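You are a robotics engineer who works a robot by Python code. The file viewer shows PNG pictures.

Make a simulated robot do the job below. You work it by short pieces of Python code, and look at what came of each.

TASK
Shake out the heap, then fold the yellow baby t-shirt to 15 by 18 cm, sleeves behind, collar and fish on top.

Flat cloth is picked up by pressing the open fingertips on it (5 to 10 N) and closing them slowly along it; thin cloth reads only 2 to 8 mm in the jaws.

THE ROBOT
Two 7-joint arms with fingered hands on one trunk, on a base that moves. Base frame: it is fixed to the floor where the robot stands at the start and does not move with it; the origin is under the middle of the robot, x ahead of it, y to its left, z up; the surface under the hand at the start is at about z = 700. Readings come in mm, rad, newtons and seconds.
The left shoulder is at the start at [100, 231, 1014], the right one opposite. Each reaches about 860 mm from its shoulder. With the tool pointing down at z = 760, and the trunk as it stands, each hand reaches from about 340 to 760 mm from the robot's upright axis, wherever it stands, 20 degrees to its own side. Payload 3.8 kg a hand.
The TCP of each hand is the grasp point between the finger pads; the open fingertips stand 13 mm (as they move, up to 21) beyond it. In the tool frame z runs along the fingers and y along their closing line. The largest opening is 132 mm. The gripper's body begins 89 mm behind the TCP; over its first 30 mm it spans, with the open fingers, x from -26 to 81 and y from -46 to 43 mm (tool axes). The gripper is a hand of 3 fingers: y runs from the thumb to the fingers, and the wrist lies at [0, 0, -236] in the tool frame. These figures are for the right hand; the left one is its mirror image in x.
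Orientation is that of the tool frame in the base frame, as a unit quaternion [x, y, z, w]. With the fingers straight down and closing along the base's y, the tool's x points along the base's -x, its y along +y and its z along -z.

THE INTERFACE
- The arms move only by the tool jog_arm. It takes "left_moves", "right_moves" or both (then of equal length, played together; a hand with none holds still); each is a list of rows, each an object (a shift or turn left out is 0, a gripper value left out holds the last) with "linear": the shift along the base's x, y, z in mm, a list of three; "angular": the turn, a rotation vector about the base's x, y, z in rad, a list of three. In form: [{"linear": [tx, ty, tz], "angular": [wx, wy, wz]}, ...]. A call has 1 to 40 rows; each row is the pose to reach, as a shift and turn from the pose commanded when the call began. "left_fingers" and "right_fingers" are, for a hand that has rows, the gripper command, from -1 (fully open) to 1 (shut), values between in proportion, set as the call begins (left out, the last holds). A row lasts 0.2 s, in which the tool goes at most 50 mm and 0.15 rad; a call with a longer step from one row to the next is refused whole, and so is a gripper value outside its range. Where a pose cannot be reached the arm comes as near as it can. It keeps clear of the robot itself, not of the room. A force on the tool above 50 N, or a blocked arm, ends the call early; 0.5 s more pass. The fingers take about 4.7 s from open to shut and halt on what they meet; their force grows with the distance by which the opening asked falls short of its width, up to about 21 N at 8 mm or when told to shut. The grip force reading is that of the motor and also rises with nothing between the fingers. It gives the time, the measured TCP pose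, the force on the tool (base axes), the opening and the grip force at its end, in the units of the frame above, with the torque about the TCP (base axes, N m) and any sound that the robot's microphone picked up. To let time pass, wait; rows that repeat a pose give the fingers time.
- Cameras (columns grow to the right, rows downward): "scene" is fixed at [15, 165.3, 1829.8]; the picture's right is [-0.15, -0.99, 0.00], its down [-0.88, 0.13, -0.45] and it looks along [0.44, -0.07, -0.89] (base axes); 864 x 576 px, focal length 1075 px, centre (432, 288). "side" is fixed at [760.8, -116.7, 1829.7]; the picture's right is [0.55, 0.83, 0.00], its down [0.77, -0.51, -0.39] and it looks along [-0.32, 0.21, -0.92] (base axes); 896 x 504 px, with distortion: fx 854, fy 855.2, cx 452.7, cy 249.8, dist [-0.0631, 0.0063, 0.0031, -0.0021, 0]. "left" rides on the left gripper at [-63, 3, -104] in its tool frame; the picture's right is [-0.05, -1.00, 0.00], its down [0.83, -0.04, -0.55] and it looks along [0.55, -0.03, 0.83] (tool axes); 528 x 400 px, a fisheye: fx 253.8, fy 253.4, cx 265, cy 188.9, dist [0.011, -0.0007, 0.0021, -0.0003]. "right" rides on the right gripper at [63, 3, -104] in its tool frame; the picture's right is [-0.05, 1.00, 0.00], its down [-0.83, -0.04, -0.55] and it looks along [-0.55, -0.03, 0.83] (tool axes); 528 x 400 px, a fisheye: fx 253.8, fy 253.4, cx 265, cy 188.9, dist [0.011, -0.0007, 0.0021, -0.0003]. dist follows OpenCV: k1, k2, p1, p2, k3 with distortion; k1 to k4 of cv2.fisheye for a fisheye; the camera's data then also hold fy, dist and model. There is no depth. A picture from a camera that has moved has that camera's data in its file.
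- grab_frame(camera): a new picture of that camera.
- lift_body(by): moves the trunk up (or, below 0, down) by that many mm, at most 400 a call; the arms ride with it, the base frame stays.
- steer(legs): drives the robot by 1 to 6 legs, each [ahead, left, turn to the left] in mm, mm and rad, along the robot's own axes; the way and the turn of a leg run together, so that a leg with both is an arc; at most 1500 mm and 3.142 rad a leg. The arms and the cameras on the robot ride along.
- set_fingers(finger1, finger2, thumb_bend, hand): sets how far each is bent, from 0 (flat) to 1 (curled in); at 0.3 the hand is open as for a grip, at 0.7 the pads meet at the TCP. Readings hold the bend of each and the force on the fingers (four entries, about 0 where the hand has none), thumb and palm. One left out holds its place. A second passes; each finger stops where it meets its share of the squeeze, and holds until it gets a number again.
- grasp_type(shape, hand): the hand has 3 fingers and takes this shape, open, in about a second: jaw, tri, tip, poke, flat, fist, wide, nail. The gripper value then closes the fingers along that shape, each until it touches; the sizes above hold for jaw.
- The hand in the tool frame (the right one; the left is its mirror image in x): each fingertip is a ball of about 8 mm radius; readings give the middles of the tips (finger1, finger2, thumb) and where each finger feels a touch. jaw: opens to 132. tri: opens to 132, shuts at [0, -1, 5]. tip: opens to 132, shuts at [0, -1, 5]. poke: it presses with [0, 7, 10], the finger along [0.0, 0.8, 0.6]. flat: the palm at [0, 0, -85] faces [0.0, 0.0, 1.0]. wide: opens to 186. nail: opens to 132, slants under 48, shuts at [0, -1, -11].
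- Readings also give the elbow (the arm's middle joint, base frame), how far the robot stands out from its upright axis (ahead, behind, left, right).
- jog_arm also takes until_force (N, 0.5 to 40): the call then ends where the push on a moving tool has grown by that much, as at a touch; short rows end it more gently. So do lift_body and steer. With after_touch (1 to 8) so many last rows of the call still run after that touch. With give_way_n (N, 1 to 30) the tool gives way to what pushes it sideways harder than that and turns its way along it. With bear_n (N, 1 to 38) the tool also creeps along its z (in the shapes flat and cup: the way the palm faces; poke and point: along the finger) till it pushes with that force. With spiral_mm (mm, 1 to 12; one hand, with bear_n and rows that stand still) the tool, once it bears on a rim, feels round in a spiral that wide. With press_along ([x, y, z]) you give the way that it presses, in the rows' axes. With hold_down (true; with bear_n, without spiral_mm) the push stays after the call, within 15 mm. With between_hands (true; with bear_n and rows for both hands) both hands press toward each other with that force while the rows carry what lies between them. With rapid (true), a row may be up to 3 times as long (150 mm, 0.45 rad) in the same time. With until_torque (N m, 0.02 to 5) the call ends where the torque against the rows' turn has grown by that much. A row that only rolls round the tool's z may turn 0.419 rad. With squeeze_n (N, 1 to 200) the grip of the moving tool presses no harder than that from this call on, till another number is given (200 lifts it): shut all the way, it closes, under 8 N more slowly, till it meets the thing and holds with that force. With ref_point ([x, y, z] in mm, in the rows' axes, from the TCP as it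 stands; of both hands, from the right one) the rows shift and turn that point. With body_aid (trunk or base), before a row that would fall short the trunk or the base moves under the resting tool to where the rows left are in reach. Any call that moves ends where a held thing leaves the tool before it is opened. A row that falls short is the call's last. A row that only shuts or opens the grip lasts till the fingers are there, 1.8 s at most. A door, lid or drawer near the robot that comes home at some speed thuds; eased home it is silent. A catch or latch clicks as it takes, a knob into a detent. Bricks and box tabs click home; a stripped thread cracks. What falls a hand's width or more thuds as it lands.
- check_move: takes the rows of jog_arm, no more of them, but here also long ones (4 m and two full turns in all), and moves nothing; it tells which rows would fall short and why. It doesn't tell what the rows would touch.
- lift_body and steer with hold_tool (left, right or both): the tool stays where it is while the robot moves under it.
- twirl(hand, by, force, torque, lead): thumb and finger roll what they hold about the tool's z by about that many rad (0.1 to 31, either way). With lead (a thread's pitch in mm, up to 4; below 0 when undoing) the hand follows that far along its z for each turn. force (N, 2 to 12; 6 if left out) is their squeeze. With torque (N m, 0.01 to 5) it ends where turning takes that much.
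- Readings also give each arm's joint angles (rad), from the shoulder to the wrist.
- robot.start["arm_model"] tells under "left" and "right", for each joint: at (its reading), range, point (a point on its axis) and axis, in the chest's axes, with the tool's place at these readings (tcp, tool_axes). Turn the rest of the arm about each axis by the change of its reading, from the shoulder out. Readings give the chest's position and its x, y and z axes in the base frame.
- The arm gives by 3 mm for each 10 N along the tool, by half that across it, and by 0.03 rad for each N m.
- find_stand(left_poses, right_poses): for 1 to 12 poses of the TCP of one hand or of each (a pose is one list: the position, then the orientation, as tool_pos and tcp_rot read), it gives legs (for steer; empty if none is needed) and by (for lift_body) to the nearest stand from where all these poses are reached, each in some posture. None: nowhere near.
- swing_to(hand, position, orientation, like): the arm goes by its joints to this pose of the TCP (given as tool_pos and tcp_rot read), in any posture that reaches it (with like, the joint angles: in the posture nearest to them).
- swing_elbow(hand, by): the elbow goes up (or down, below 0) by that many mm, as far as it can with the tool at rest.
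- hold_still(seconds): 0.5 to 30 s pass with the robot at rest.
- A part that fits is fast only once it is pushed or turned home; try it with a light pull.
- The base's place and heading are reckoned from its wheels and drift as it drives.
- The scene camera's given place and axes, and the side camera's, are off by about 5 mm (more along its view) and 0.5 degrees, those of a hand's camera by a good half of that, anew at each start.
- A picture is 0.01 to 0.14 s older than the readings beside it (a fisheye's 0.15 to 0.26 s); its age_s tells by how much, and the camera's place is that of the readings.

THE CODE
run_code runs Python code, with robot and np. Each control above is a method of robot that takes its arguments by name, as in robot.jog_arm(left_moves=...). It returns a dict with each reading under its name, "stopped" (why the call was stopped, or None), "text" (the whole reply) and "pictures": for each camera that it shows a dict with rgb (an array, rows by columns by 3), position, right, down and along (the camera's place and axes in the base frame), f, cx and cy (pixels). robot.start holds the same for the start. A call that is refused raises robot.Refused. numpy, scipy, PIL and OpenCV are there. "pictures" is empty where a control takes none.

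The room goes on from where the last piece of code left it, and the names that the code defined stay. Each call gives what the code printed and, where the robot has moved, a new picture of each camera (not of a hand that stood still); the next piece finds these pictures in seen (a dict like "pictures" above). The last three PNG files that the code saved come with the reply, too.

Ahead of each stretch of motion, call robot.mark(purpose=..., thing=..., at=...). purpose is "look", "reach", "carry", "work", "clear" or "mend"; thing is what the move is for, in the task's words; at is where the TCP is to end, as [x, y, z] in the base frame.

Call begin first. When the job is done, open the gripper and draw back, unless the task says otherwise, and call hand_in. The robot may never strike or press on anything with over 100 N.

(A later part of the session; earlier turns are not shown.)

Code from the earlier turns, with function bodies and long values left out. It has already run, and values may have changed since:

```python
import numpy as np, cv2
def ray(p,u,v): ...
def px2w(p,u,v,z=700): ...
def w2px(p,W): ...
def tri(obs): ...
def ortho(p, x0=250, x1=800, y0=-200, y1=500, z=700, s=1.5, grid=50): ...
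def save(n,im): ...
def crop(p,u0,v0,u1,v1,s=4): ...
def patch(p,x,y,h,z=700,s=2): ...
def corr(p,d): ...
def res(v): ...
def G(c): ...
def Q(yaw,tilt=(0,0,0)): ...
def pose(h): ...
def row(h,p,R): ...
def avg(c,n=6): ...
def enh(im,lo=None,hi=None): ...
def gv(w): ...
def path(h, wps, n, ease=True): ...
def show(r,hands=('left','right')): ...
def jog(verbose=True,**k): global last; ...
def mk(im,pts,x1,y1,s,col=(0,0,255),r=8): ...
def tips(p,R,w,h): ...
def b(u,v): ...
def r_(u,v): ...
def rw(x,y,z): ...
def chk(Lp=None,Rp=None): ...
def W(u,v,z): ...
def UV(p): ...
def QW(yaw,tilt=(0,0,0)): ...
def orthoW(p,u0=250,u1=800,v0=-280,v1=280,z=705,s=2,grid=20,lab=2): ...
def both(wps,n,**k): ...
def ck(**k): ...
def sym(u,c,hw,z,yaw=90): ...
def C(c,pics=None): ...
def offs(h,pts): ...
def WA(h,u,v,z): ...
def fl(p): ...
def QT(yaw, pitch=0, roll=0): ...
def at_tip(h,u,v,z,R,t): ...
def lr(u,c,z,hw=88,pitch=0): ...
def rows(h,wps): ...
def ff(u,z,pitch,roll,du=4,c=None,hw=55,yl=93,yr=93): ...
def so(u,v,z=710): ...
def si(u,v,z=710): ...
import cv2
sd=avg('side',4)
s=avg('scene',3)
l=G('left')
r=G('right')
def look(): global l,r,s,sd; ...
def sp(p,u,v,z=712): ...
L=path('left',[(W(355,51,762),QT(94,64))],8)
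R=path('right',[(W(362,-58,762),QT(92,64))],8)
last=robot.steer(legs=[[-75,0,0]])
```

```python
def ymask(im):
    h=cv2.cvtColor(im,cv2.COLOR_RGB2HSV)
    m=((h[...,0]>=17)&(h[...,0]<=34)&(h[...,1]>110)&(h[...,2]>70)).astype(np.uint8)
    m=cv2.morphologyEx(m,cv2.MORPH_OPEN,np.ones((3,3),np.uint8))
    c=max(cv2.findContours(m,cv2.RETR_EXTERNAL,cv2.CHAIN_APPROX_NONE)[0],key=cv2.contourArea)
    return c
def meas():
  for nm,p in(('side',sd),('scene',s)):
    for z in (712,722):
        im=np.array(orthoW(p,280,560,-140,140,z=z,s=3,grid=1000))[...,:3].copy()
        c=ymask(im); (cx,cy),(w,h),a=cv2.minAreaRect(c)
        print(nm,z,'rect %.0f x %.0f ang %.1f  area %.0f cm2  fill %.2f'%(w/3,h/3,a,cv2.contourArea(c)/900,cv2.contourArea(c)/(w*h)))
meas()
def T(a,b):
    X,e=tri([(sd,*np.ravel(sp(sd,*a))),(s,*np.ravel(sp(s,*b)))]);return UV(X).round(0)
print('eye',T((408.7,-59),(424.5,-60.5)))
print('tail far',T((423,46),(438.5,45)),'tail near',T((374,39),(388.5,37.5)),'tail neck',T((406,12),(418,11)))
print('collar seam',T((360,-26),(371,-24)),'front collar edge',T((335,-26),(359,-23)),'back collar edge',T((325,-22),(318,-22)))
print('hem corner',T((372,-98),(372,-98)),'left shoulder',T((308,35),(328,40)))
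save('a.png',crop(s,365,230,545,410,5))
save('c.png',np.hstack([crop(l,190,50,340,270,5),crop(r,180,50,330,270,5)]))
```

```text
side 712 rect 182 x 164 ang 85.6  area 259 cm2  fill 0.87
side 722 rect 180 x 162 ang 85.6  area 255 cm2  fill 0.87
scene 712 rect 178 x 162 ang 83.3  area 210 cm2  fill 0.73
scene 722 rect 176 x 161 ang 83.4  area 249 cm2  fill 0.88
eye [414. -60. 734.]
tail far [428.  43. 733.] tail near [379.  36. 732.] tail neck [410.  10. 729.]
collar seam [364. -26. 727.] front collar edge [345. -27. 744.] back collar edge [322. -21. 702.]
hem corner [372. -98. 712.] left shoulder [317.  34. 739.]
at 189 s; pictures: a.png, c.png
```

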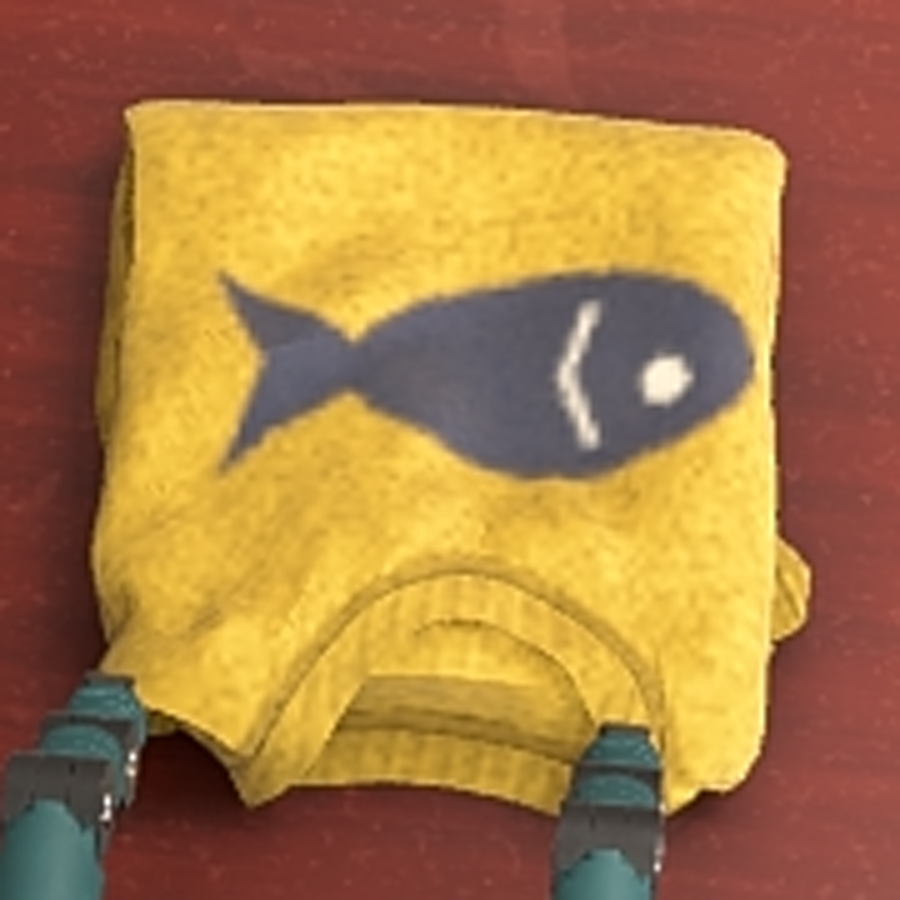

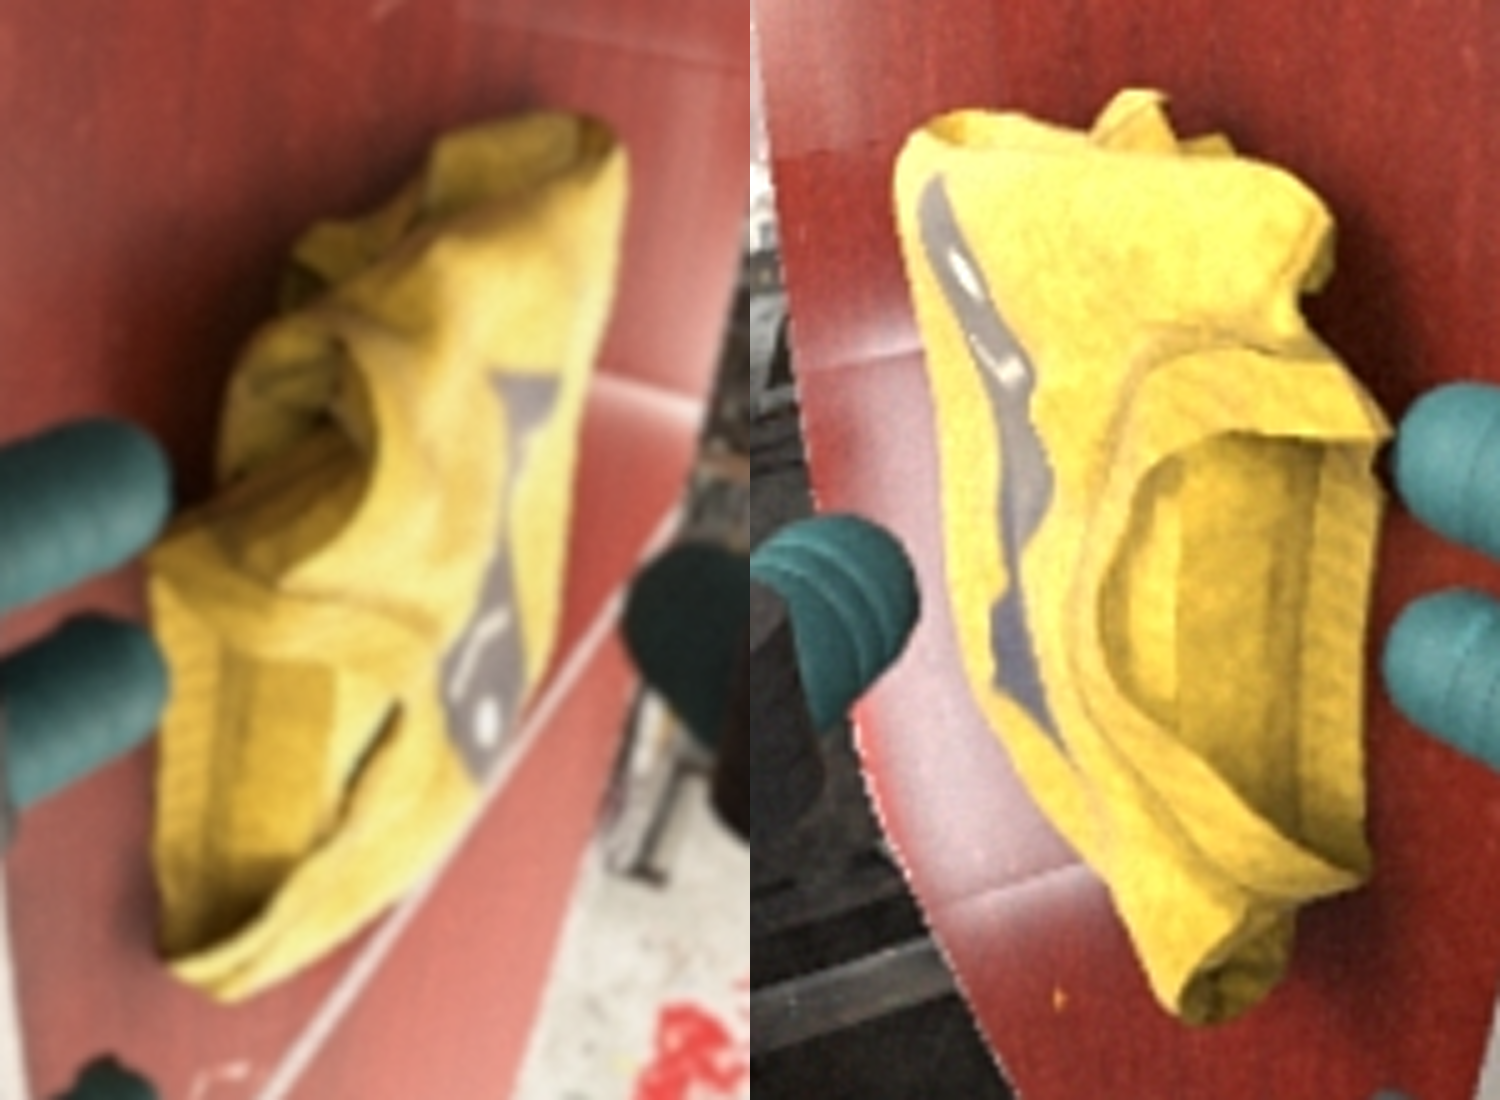

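```python
robot.mark(purpose='clear',thing='hands clear of the folded yellow t-shirt',at=[float(x) for x in W(290,170,870)])
L=path('left',[(W(284,70,800),QT(94,54)),(W(290,170,870),QT(94,25))],14)
R=path('right',[(W(289,-82,800),QT(92,54)),(W(295,-185,870),QT(92,25))],14)
if ck(left_moves=L,right_moves=R):
    jog(left_moves=L,right_moves=R,left_fingers=-1,right_fingers=-1,verbose=False)
    print(last['stopped'],UV(pose('left')[0]),UV(pose('right')[0]))
    print(last['left_ft_force'],last['right_ft_force'],last['left_gripper_width'],last['right_gripper_width'])
    look(); meas()
```

```text
every row is in reach
None [289.62410741 170.27036269 870.2       ] [ 295.13080678 -184.31708247  869.9       ]
[0.2, 0.3, -0.3] [0.0, 0.0, 0.3] 132.0 130.8
side 712 rect 182 x 164 ang 85.4  area 259 cm2  fill 0.87
side 722 rect 180 x 162 ang 85.5  area 255 cm2  fill 0.87
scene 712 rect 183 x 164 ang 86.8  area 260 cm2  fill 0.86
scene 722 rect 183 x 162 ang 85.0  area 255 cm2  fill 0.86
at 192 s; pictures: scene, right, left, side, a.png, b.png, c.png
```

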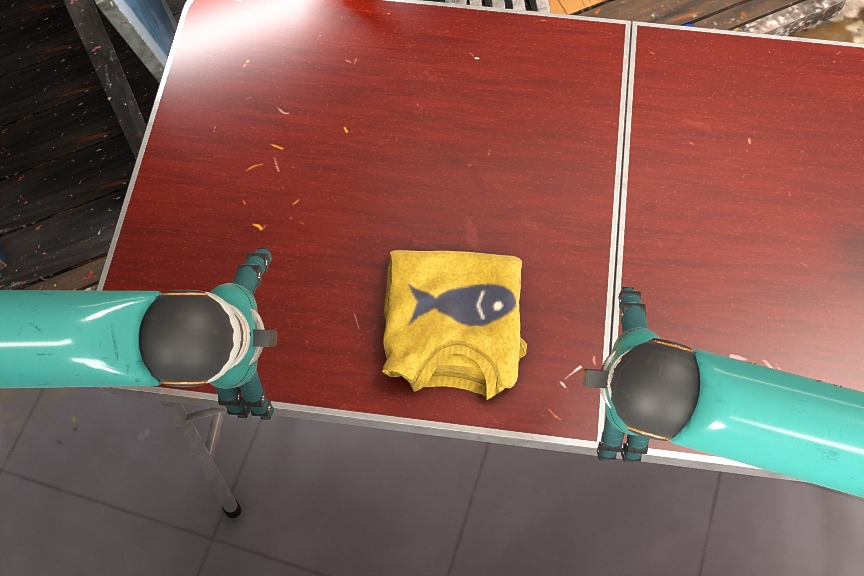

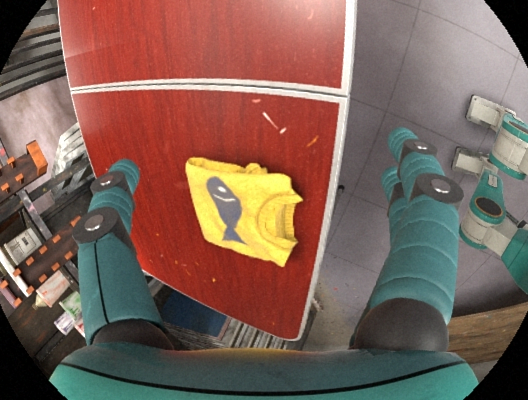

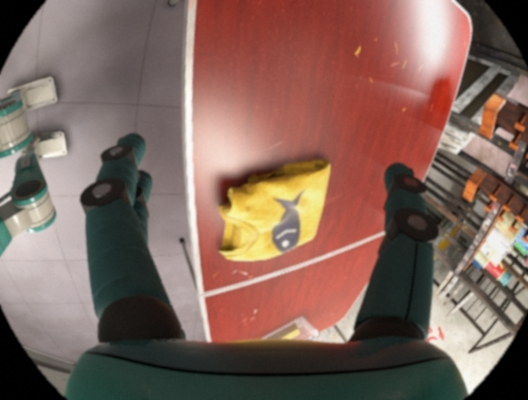

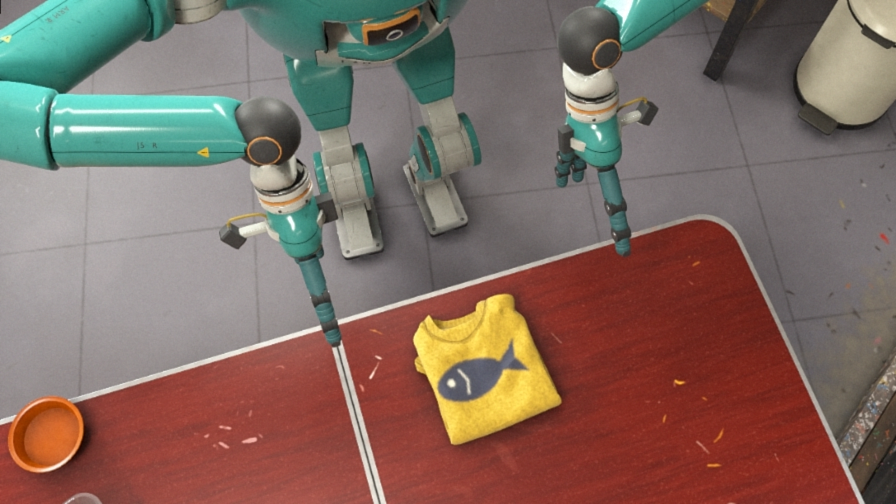

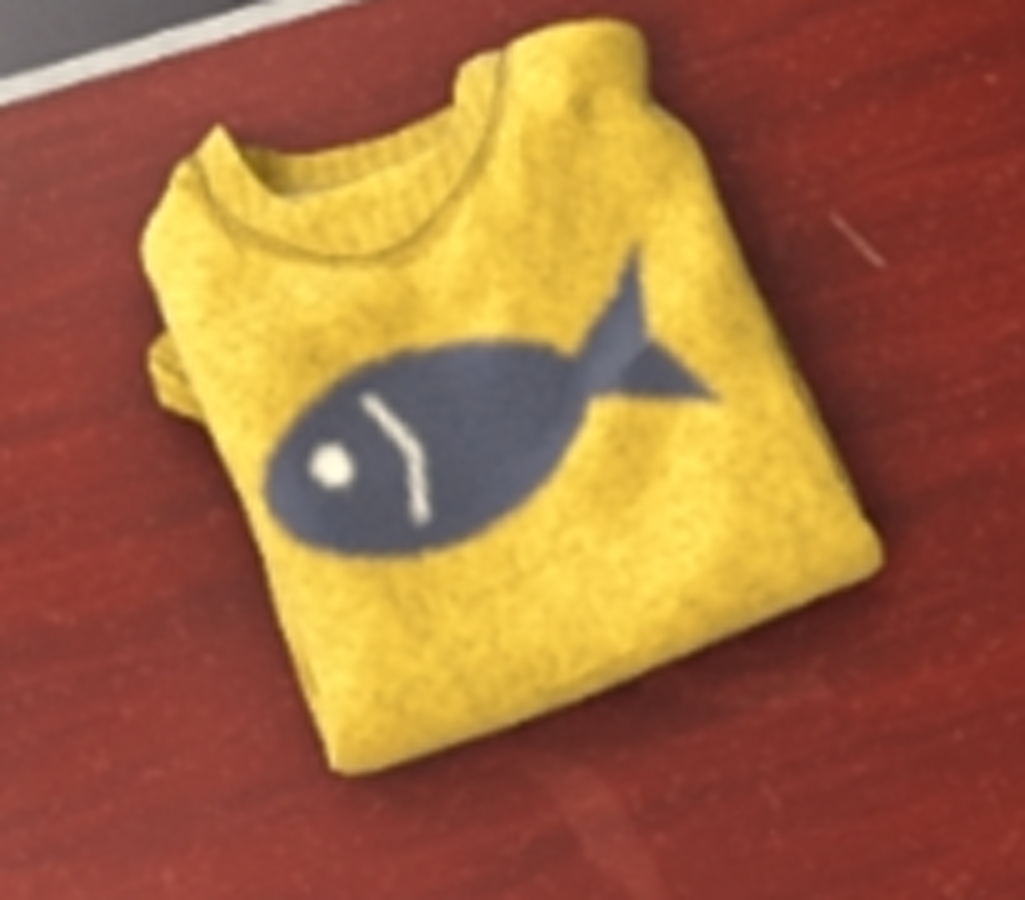

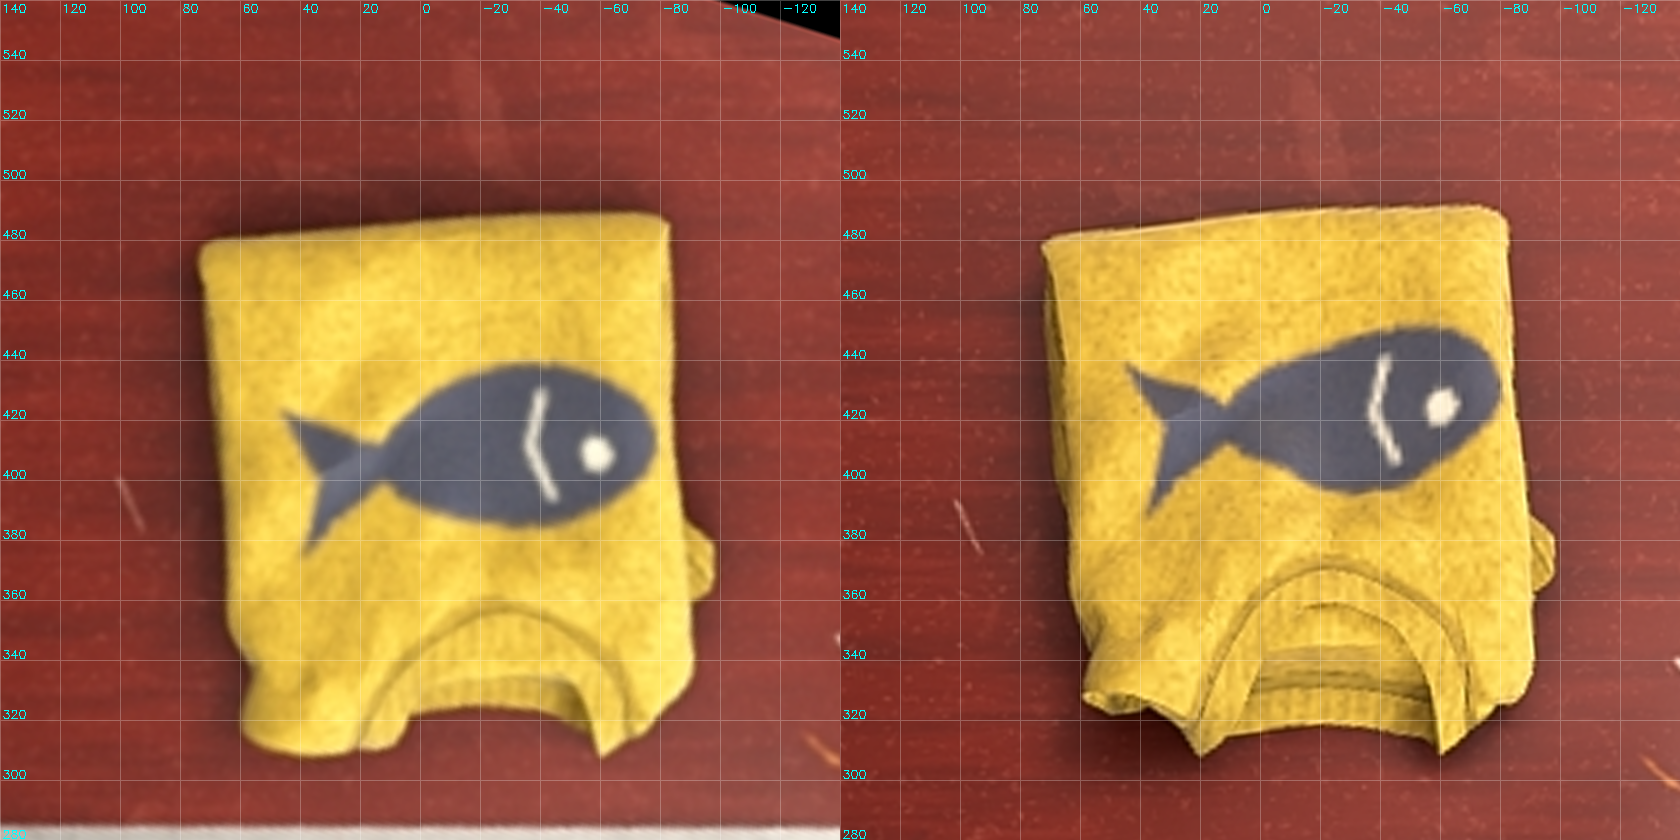

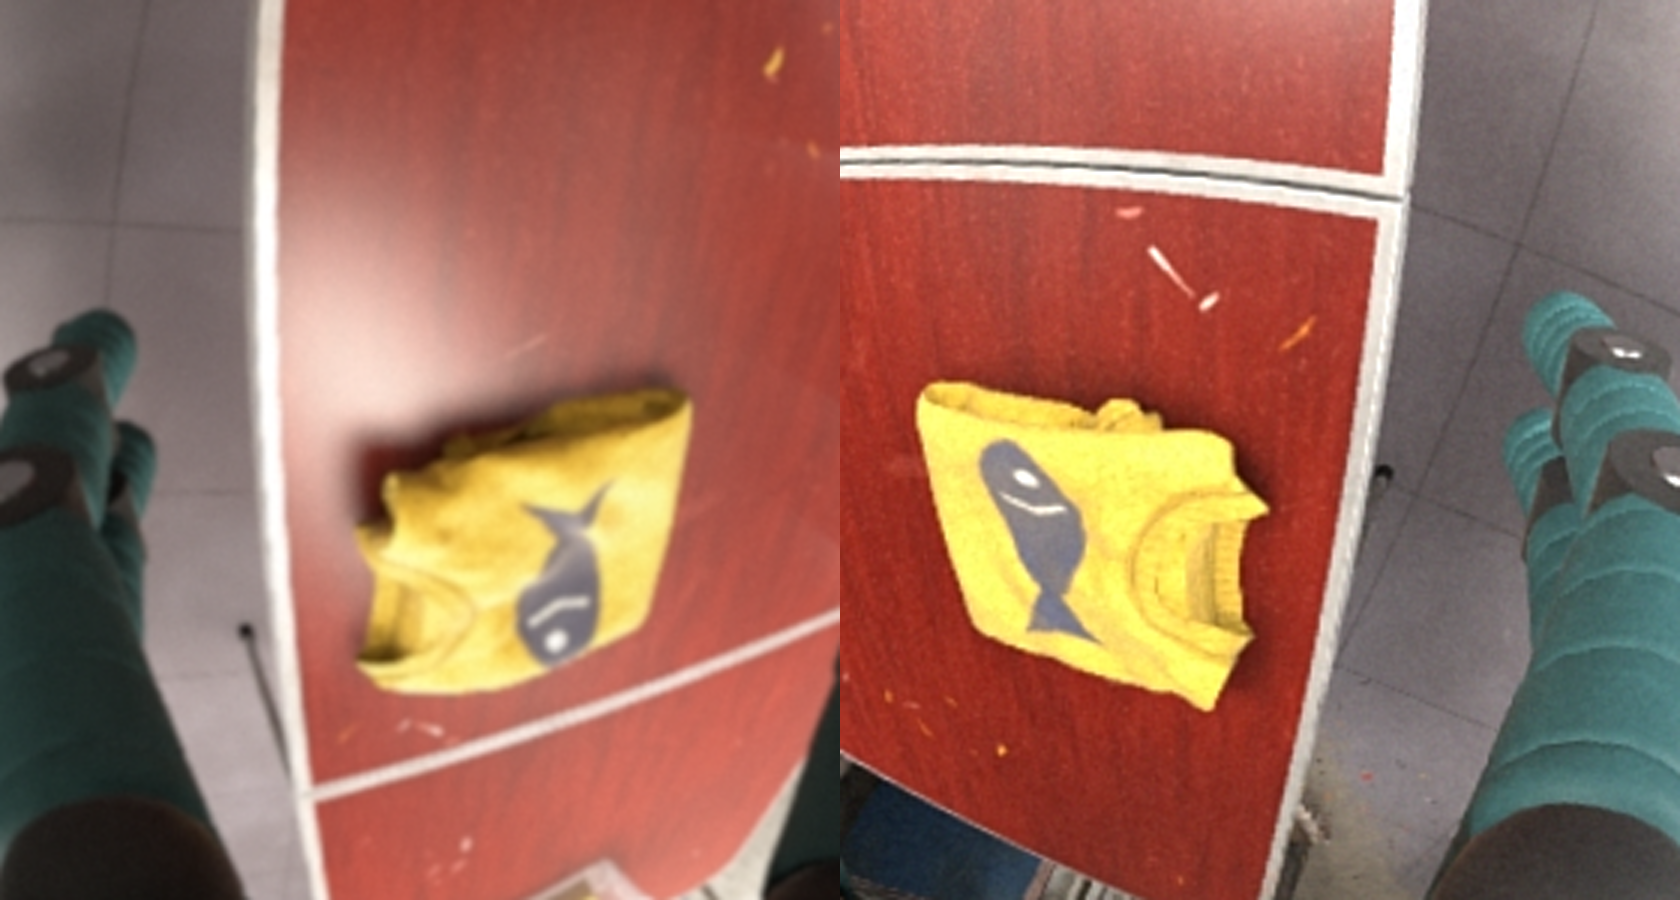

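```python
st=robot.start['pictures']
save('a.png',np.vstack([st['side']['rgb'],np.array(sd['rgb']).astype(np.uint8)]))
save('b.png',np.vstack([st['scene']['rgb'],np.array(s['rgb']).astype(np.uint8)]))
```

```text
at 192 s; pictures: a.png, b.png
```

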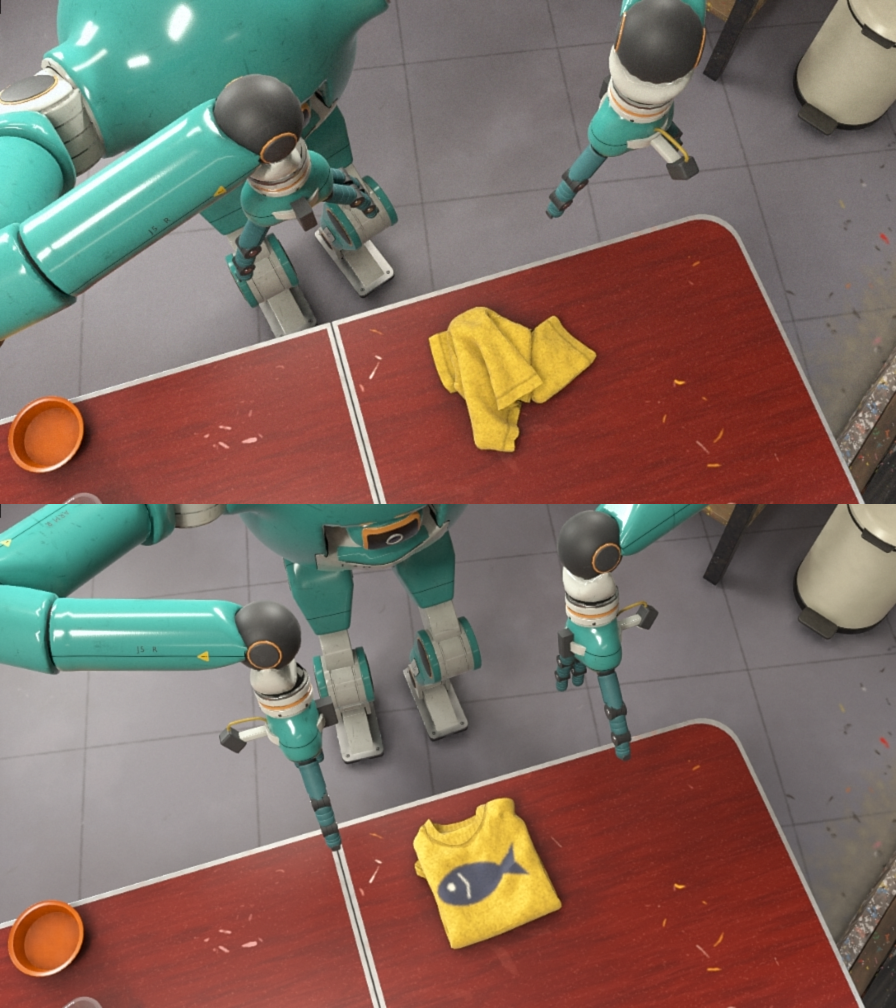

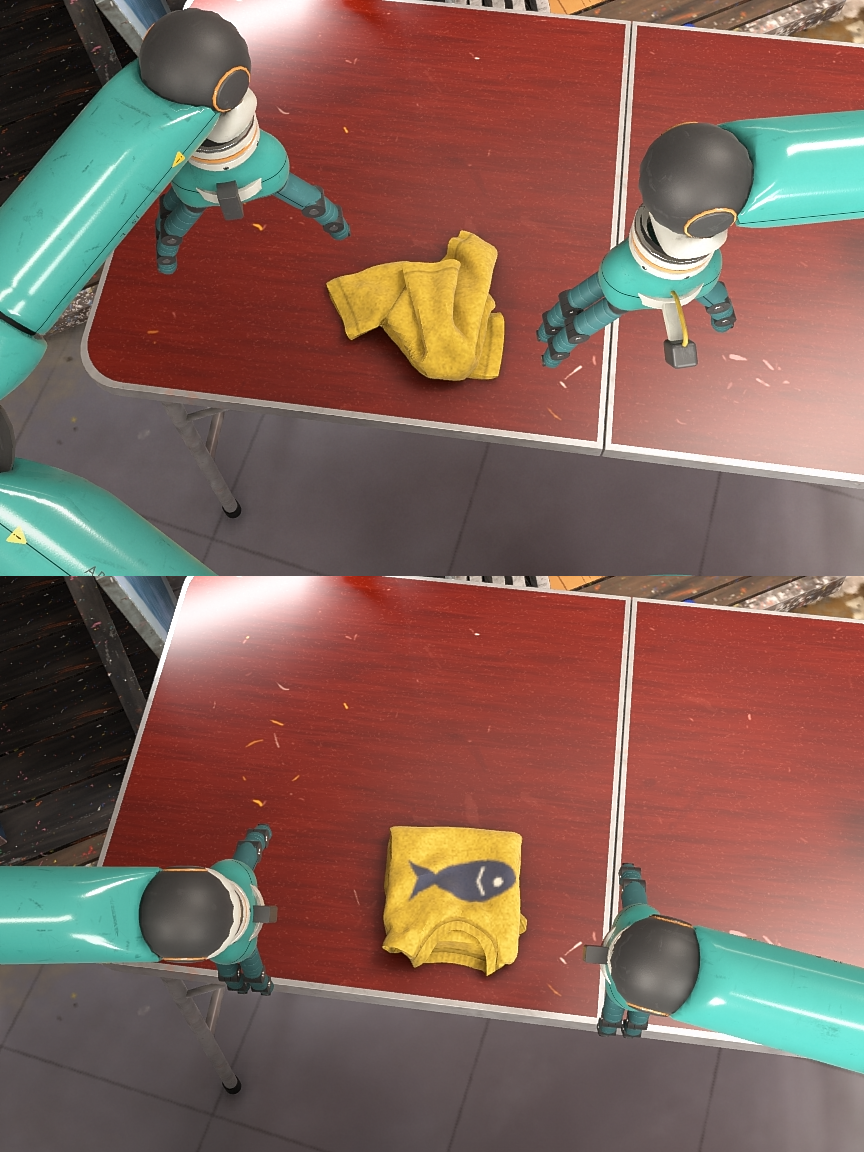

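Request:
hand_in()

```text
Handed in.
```

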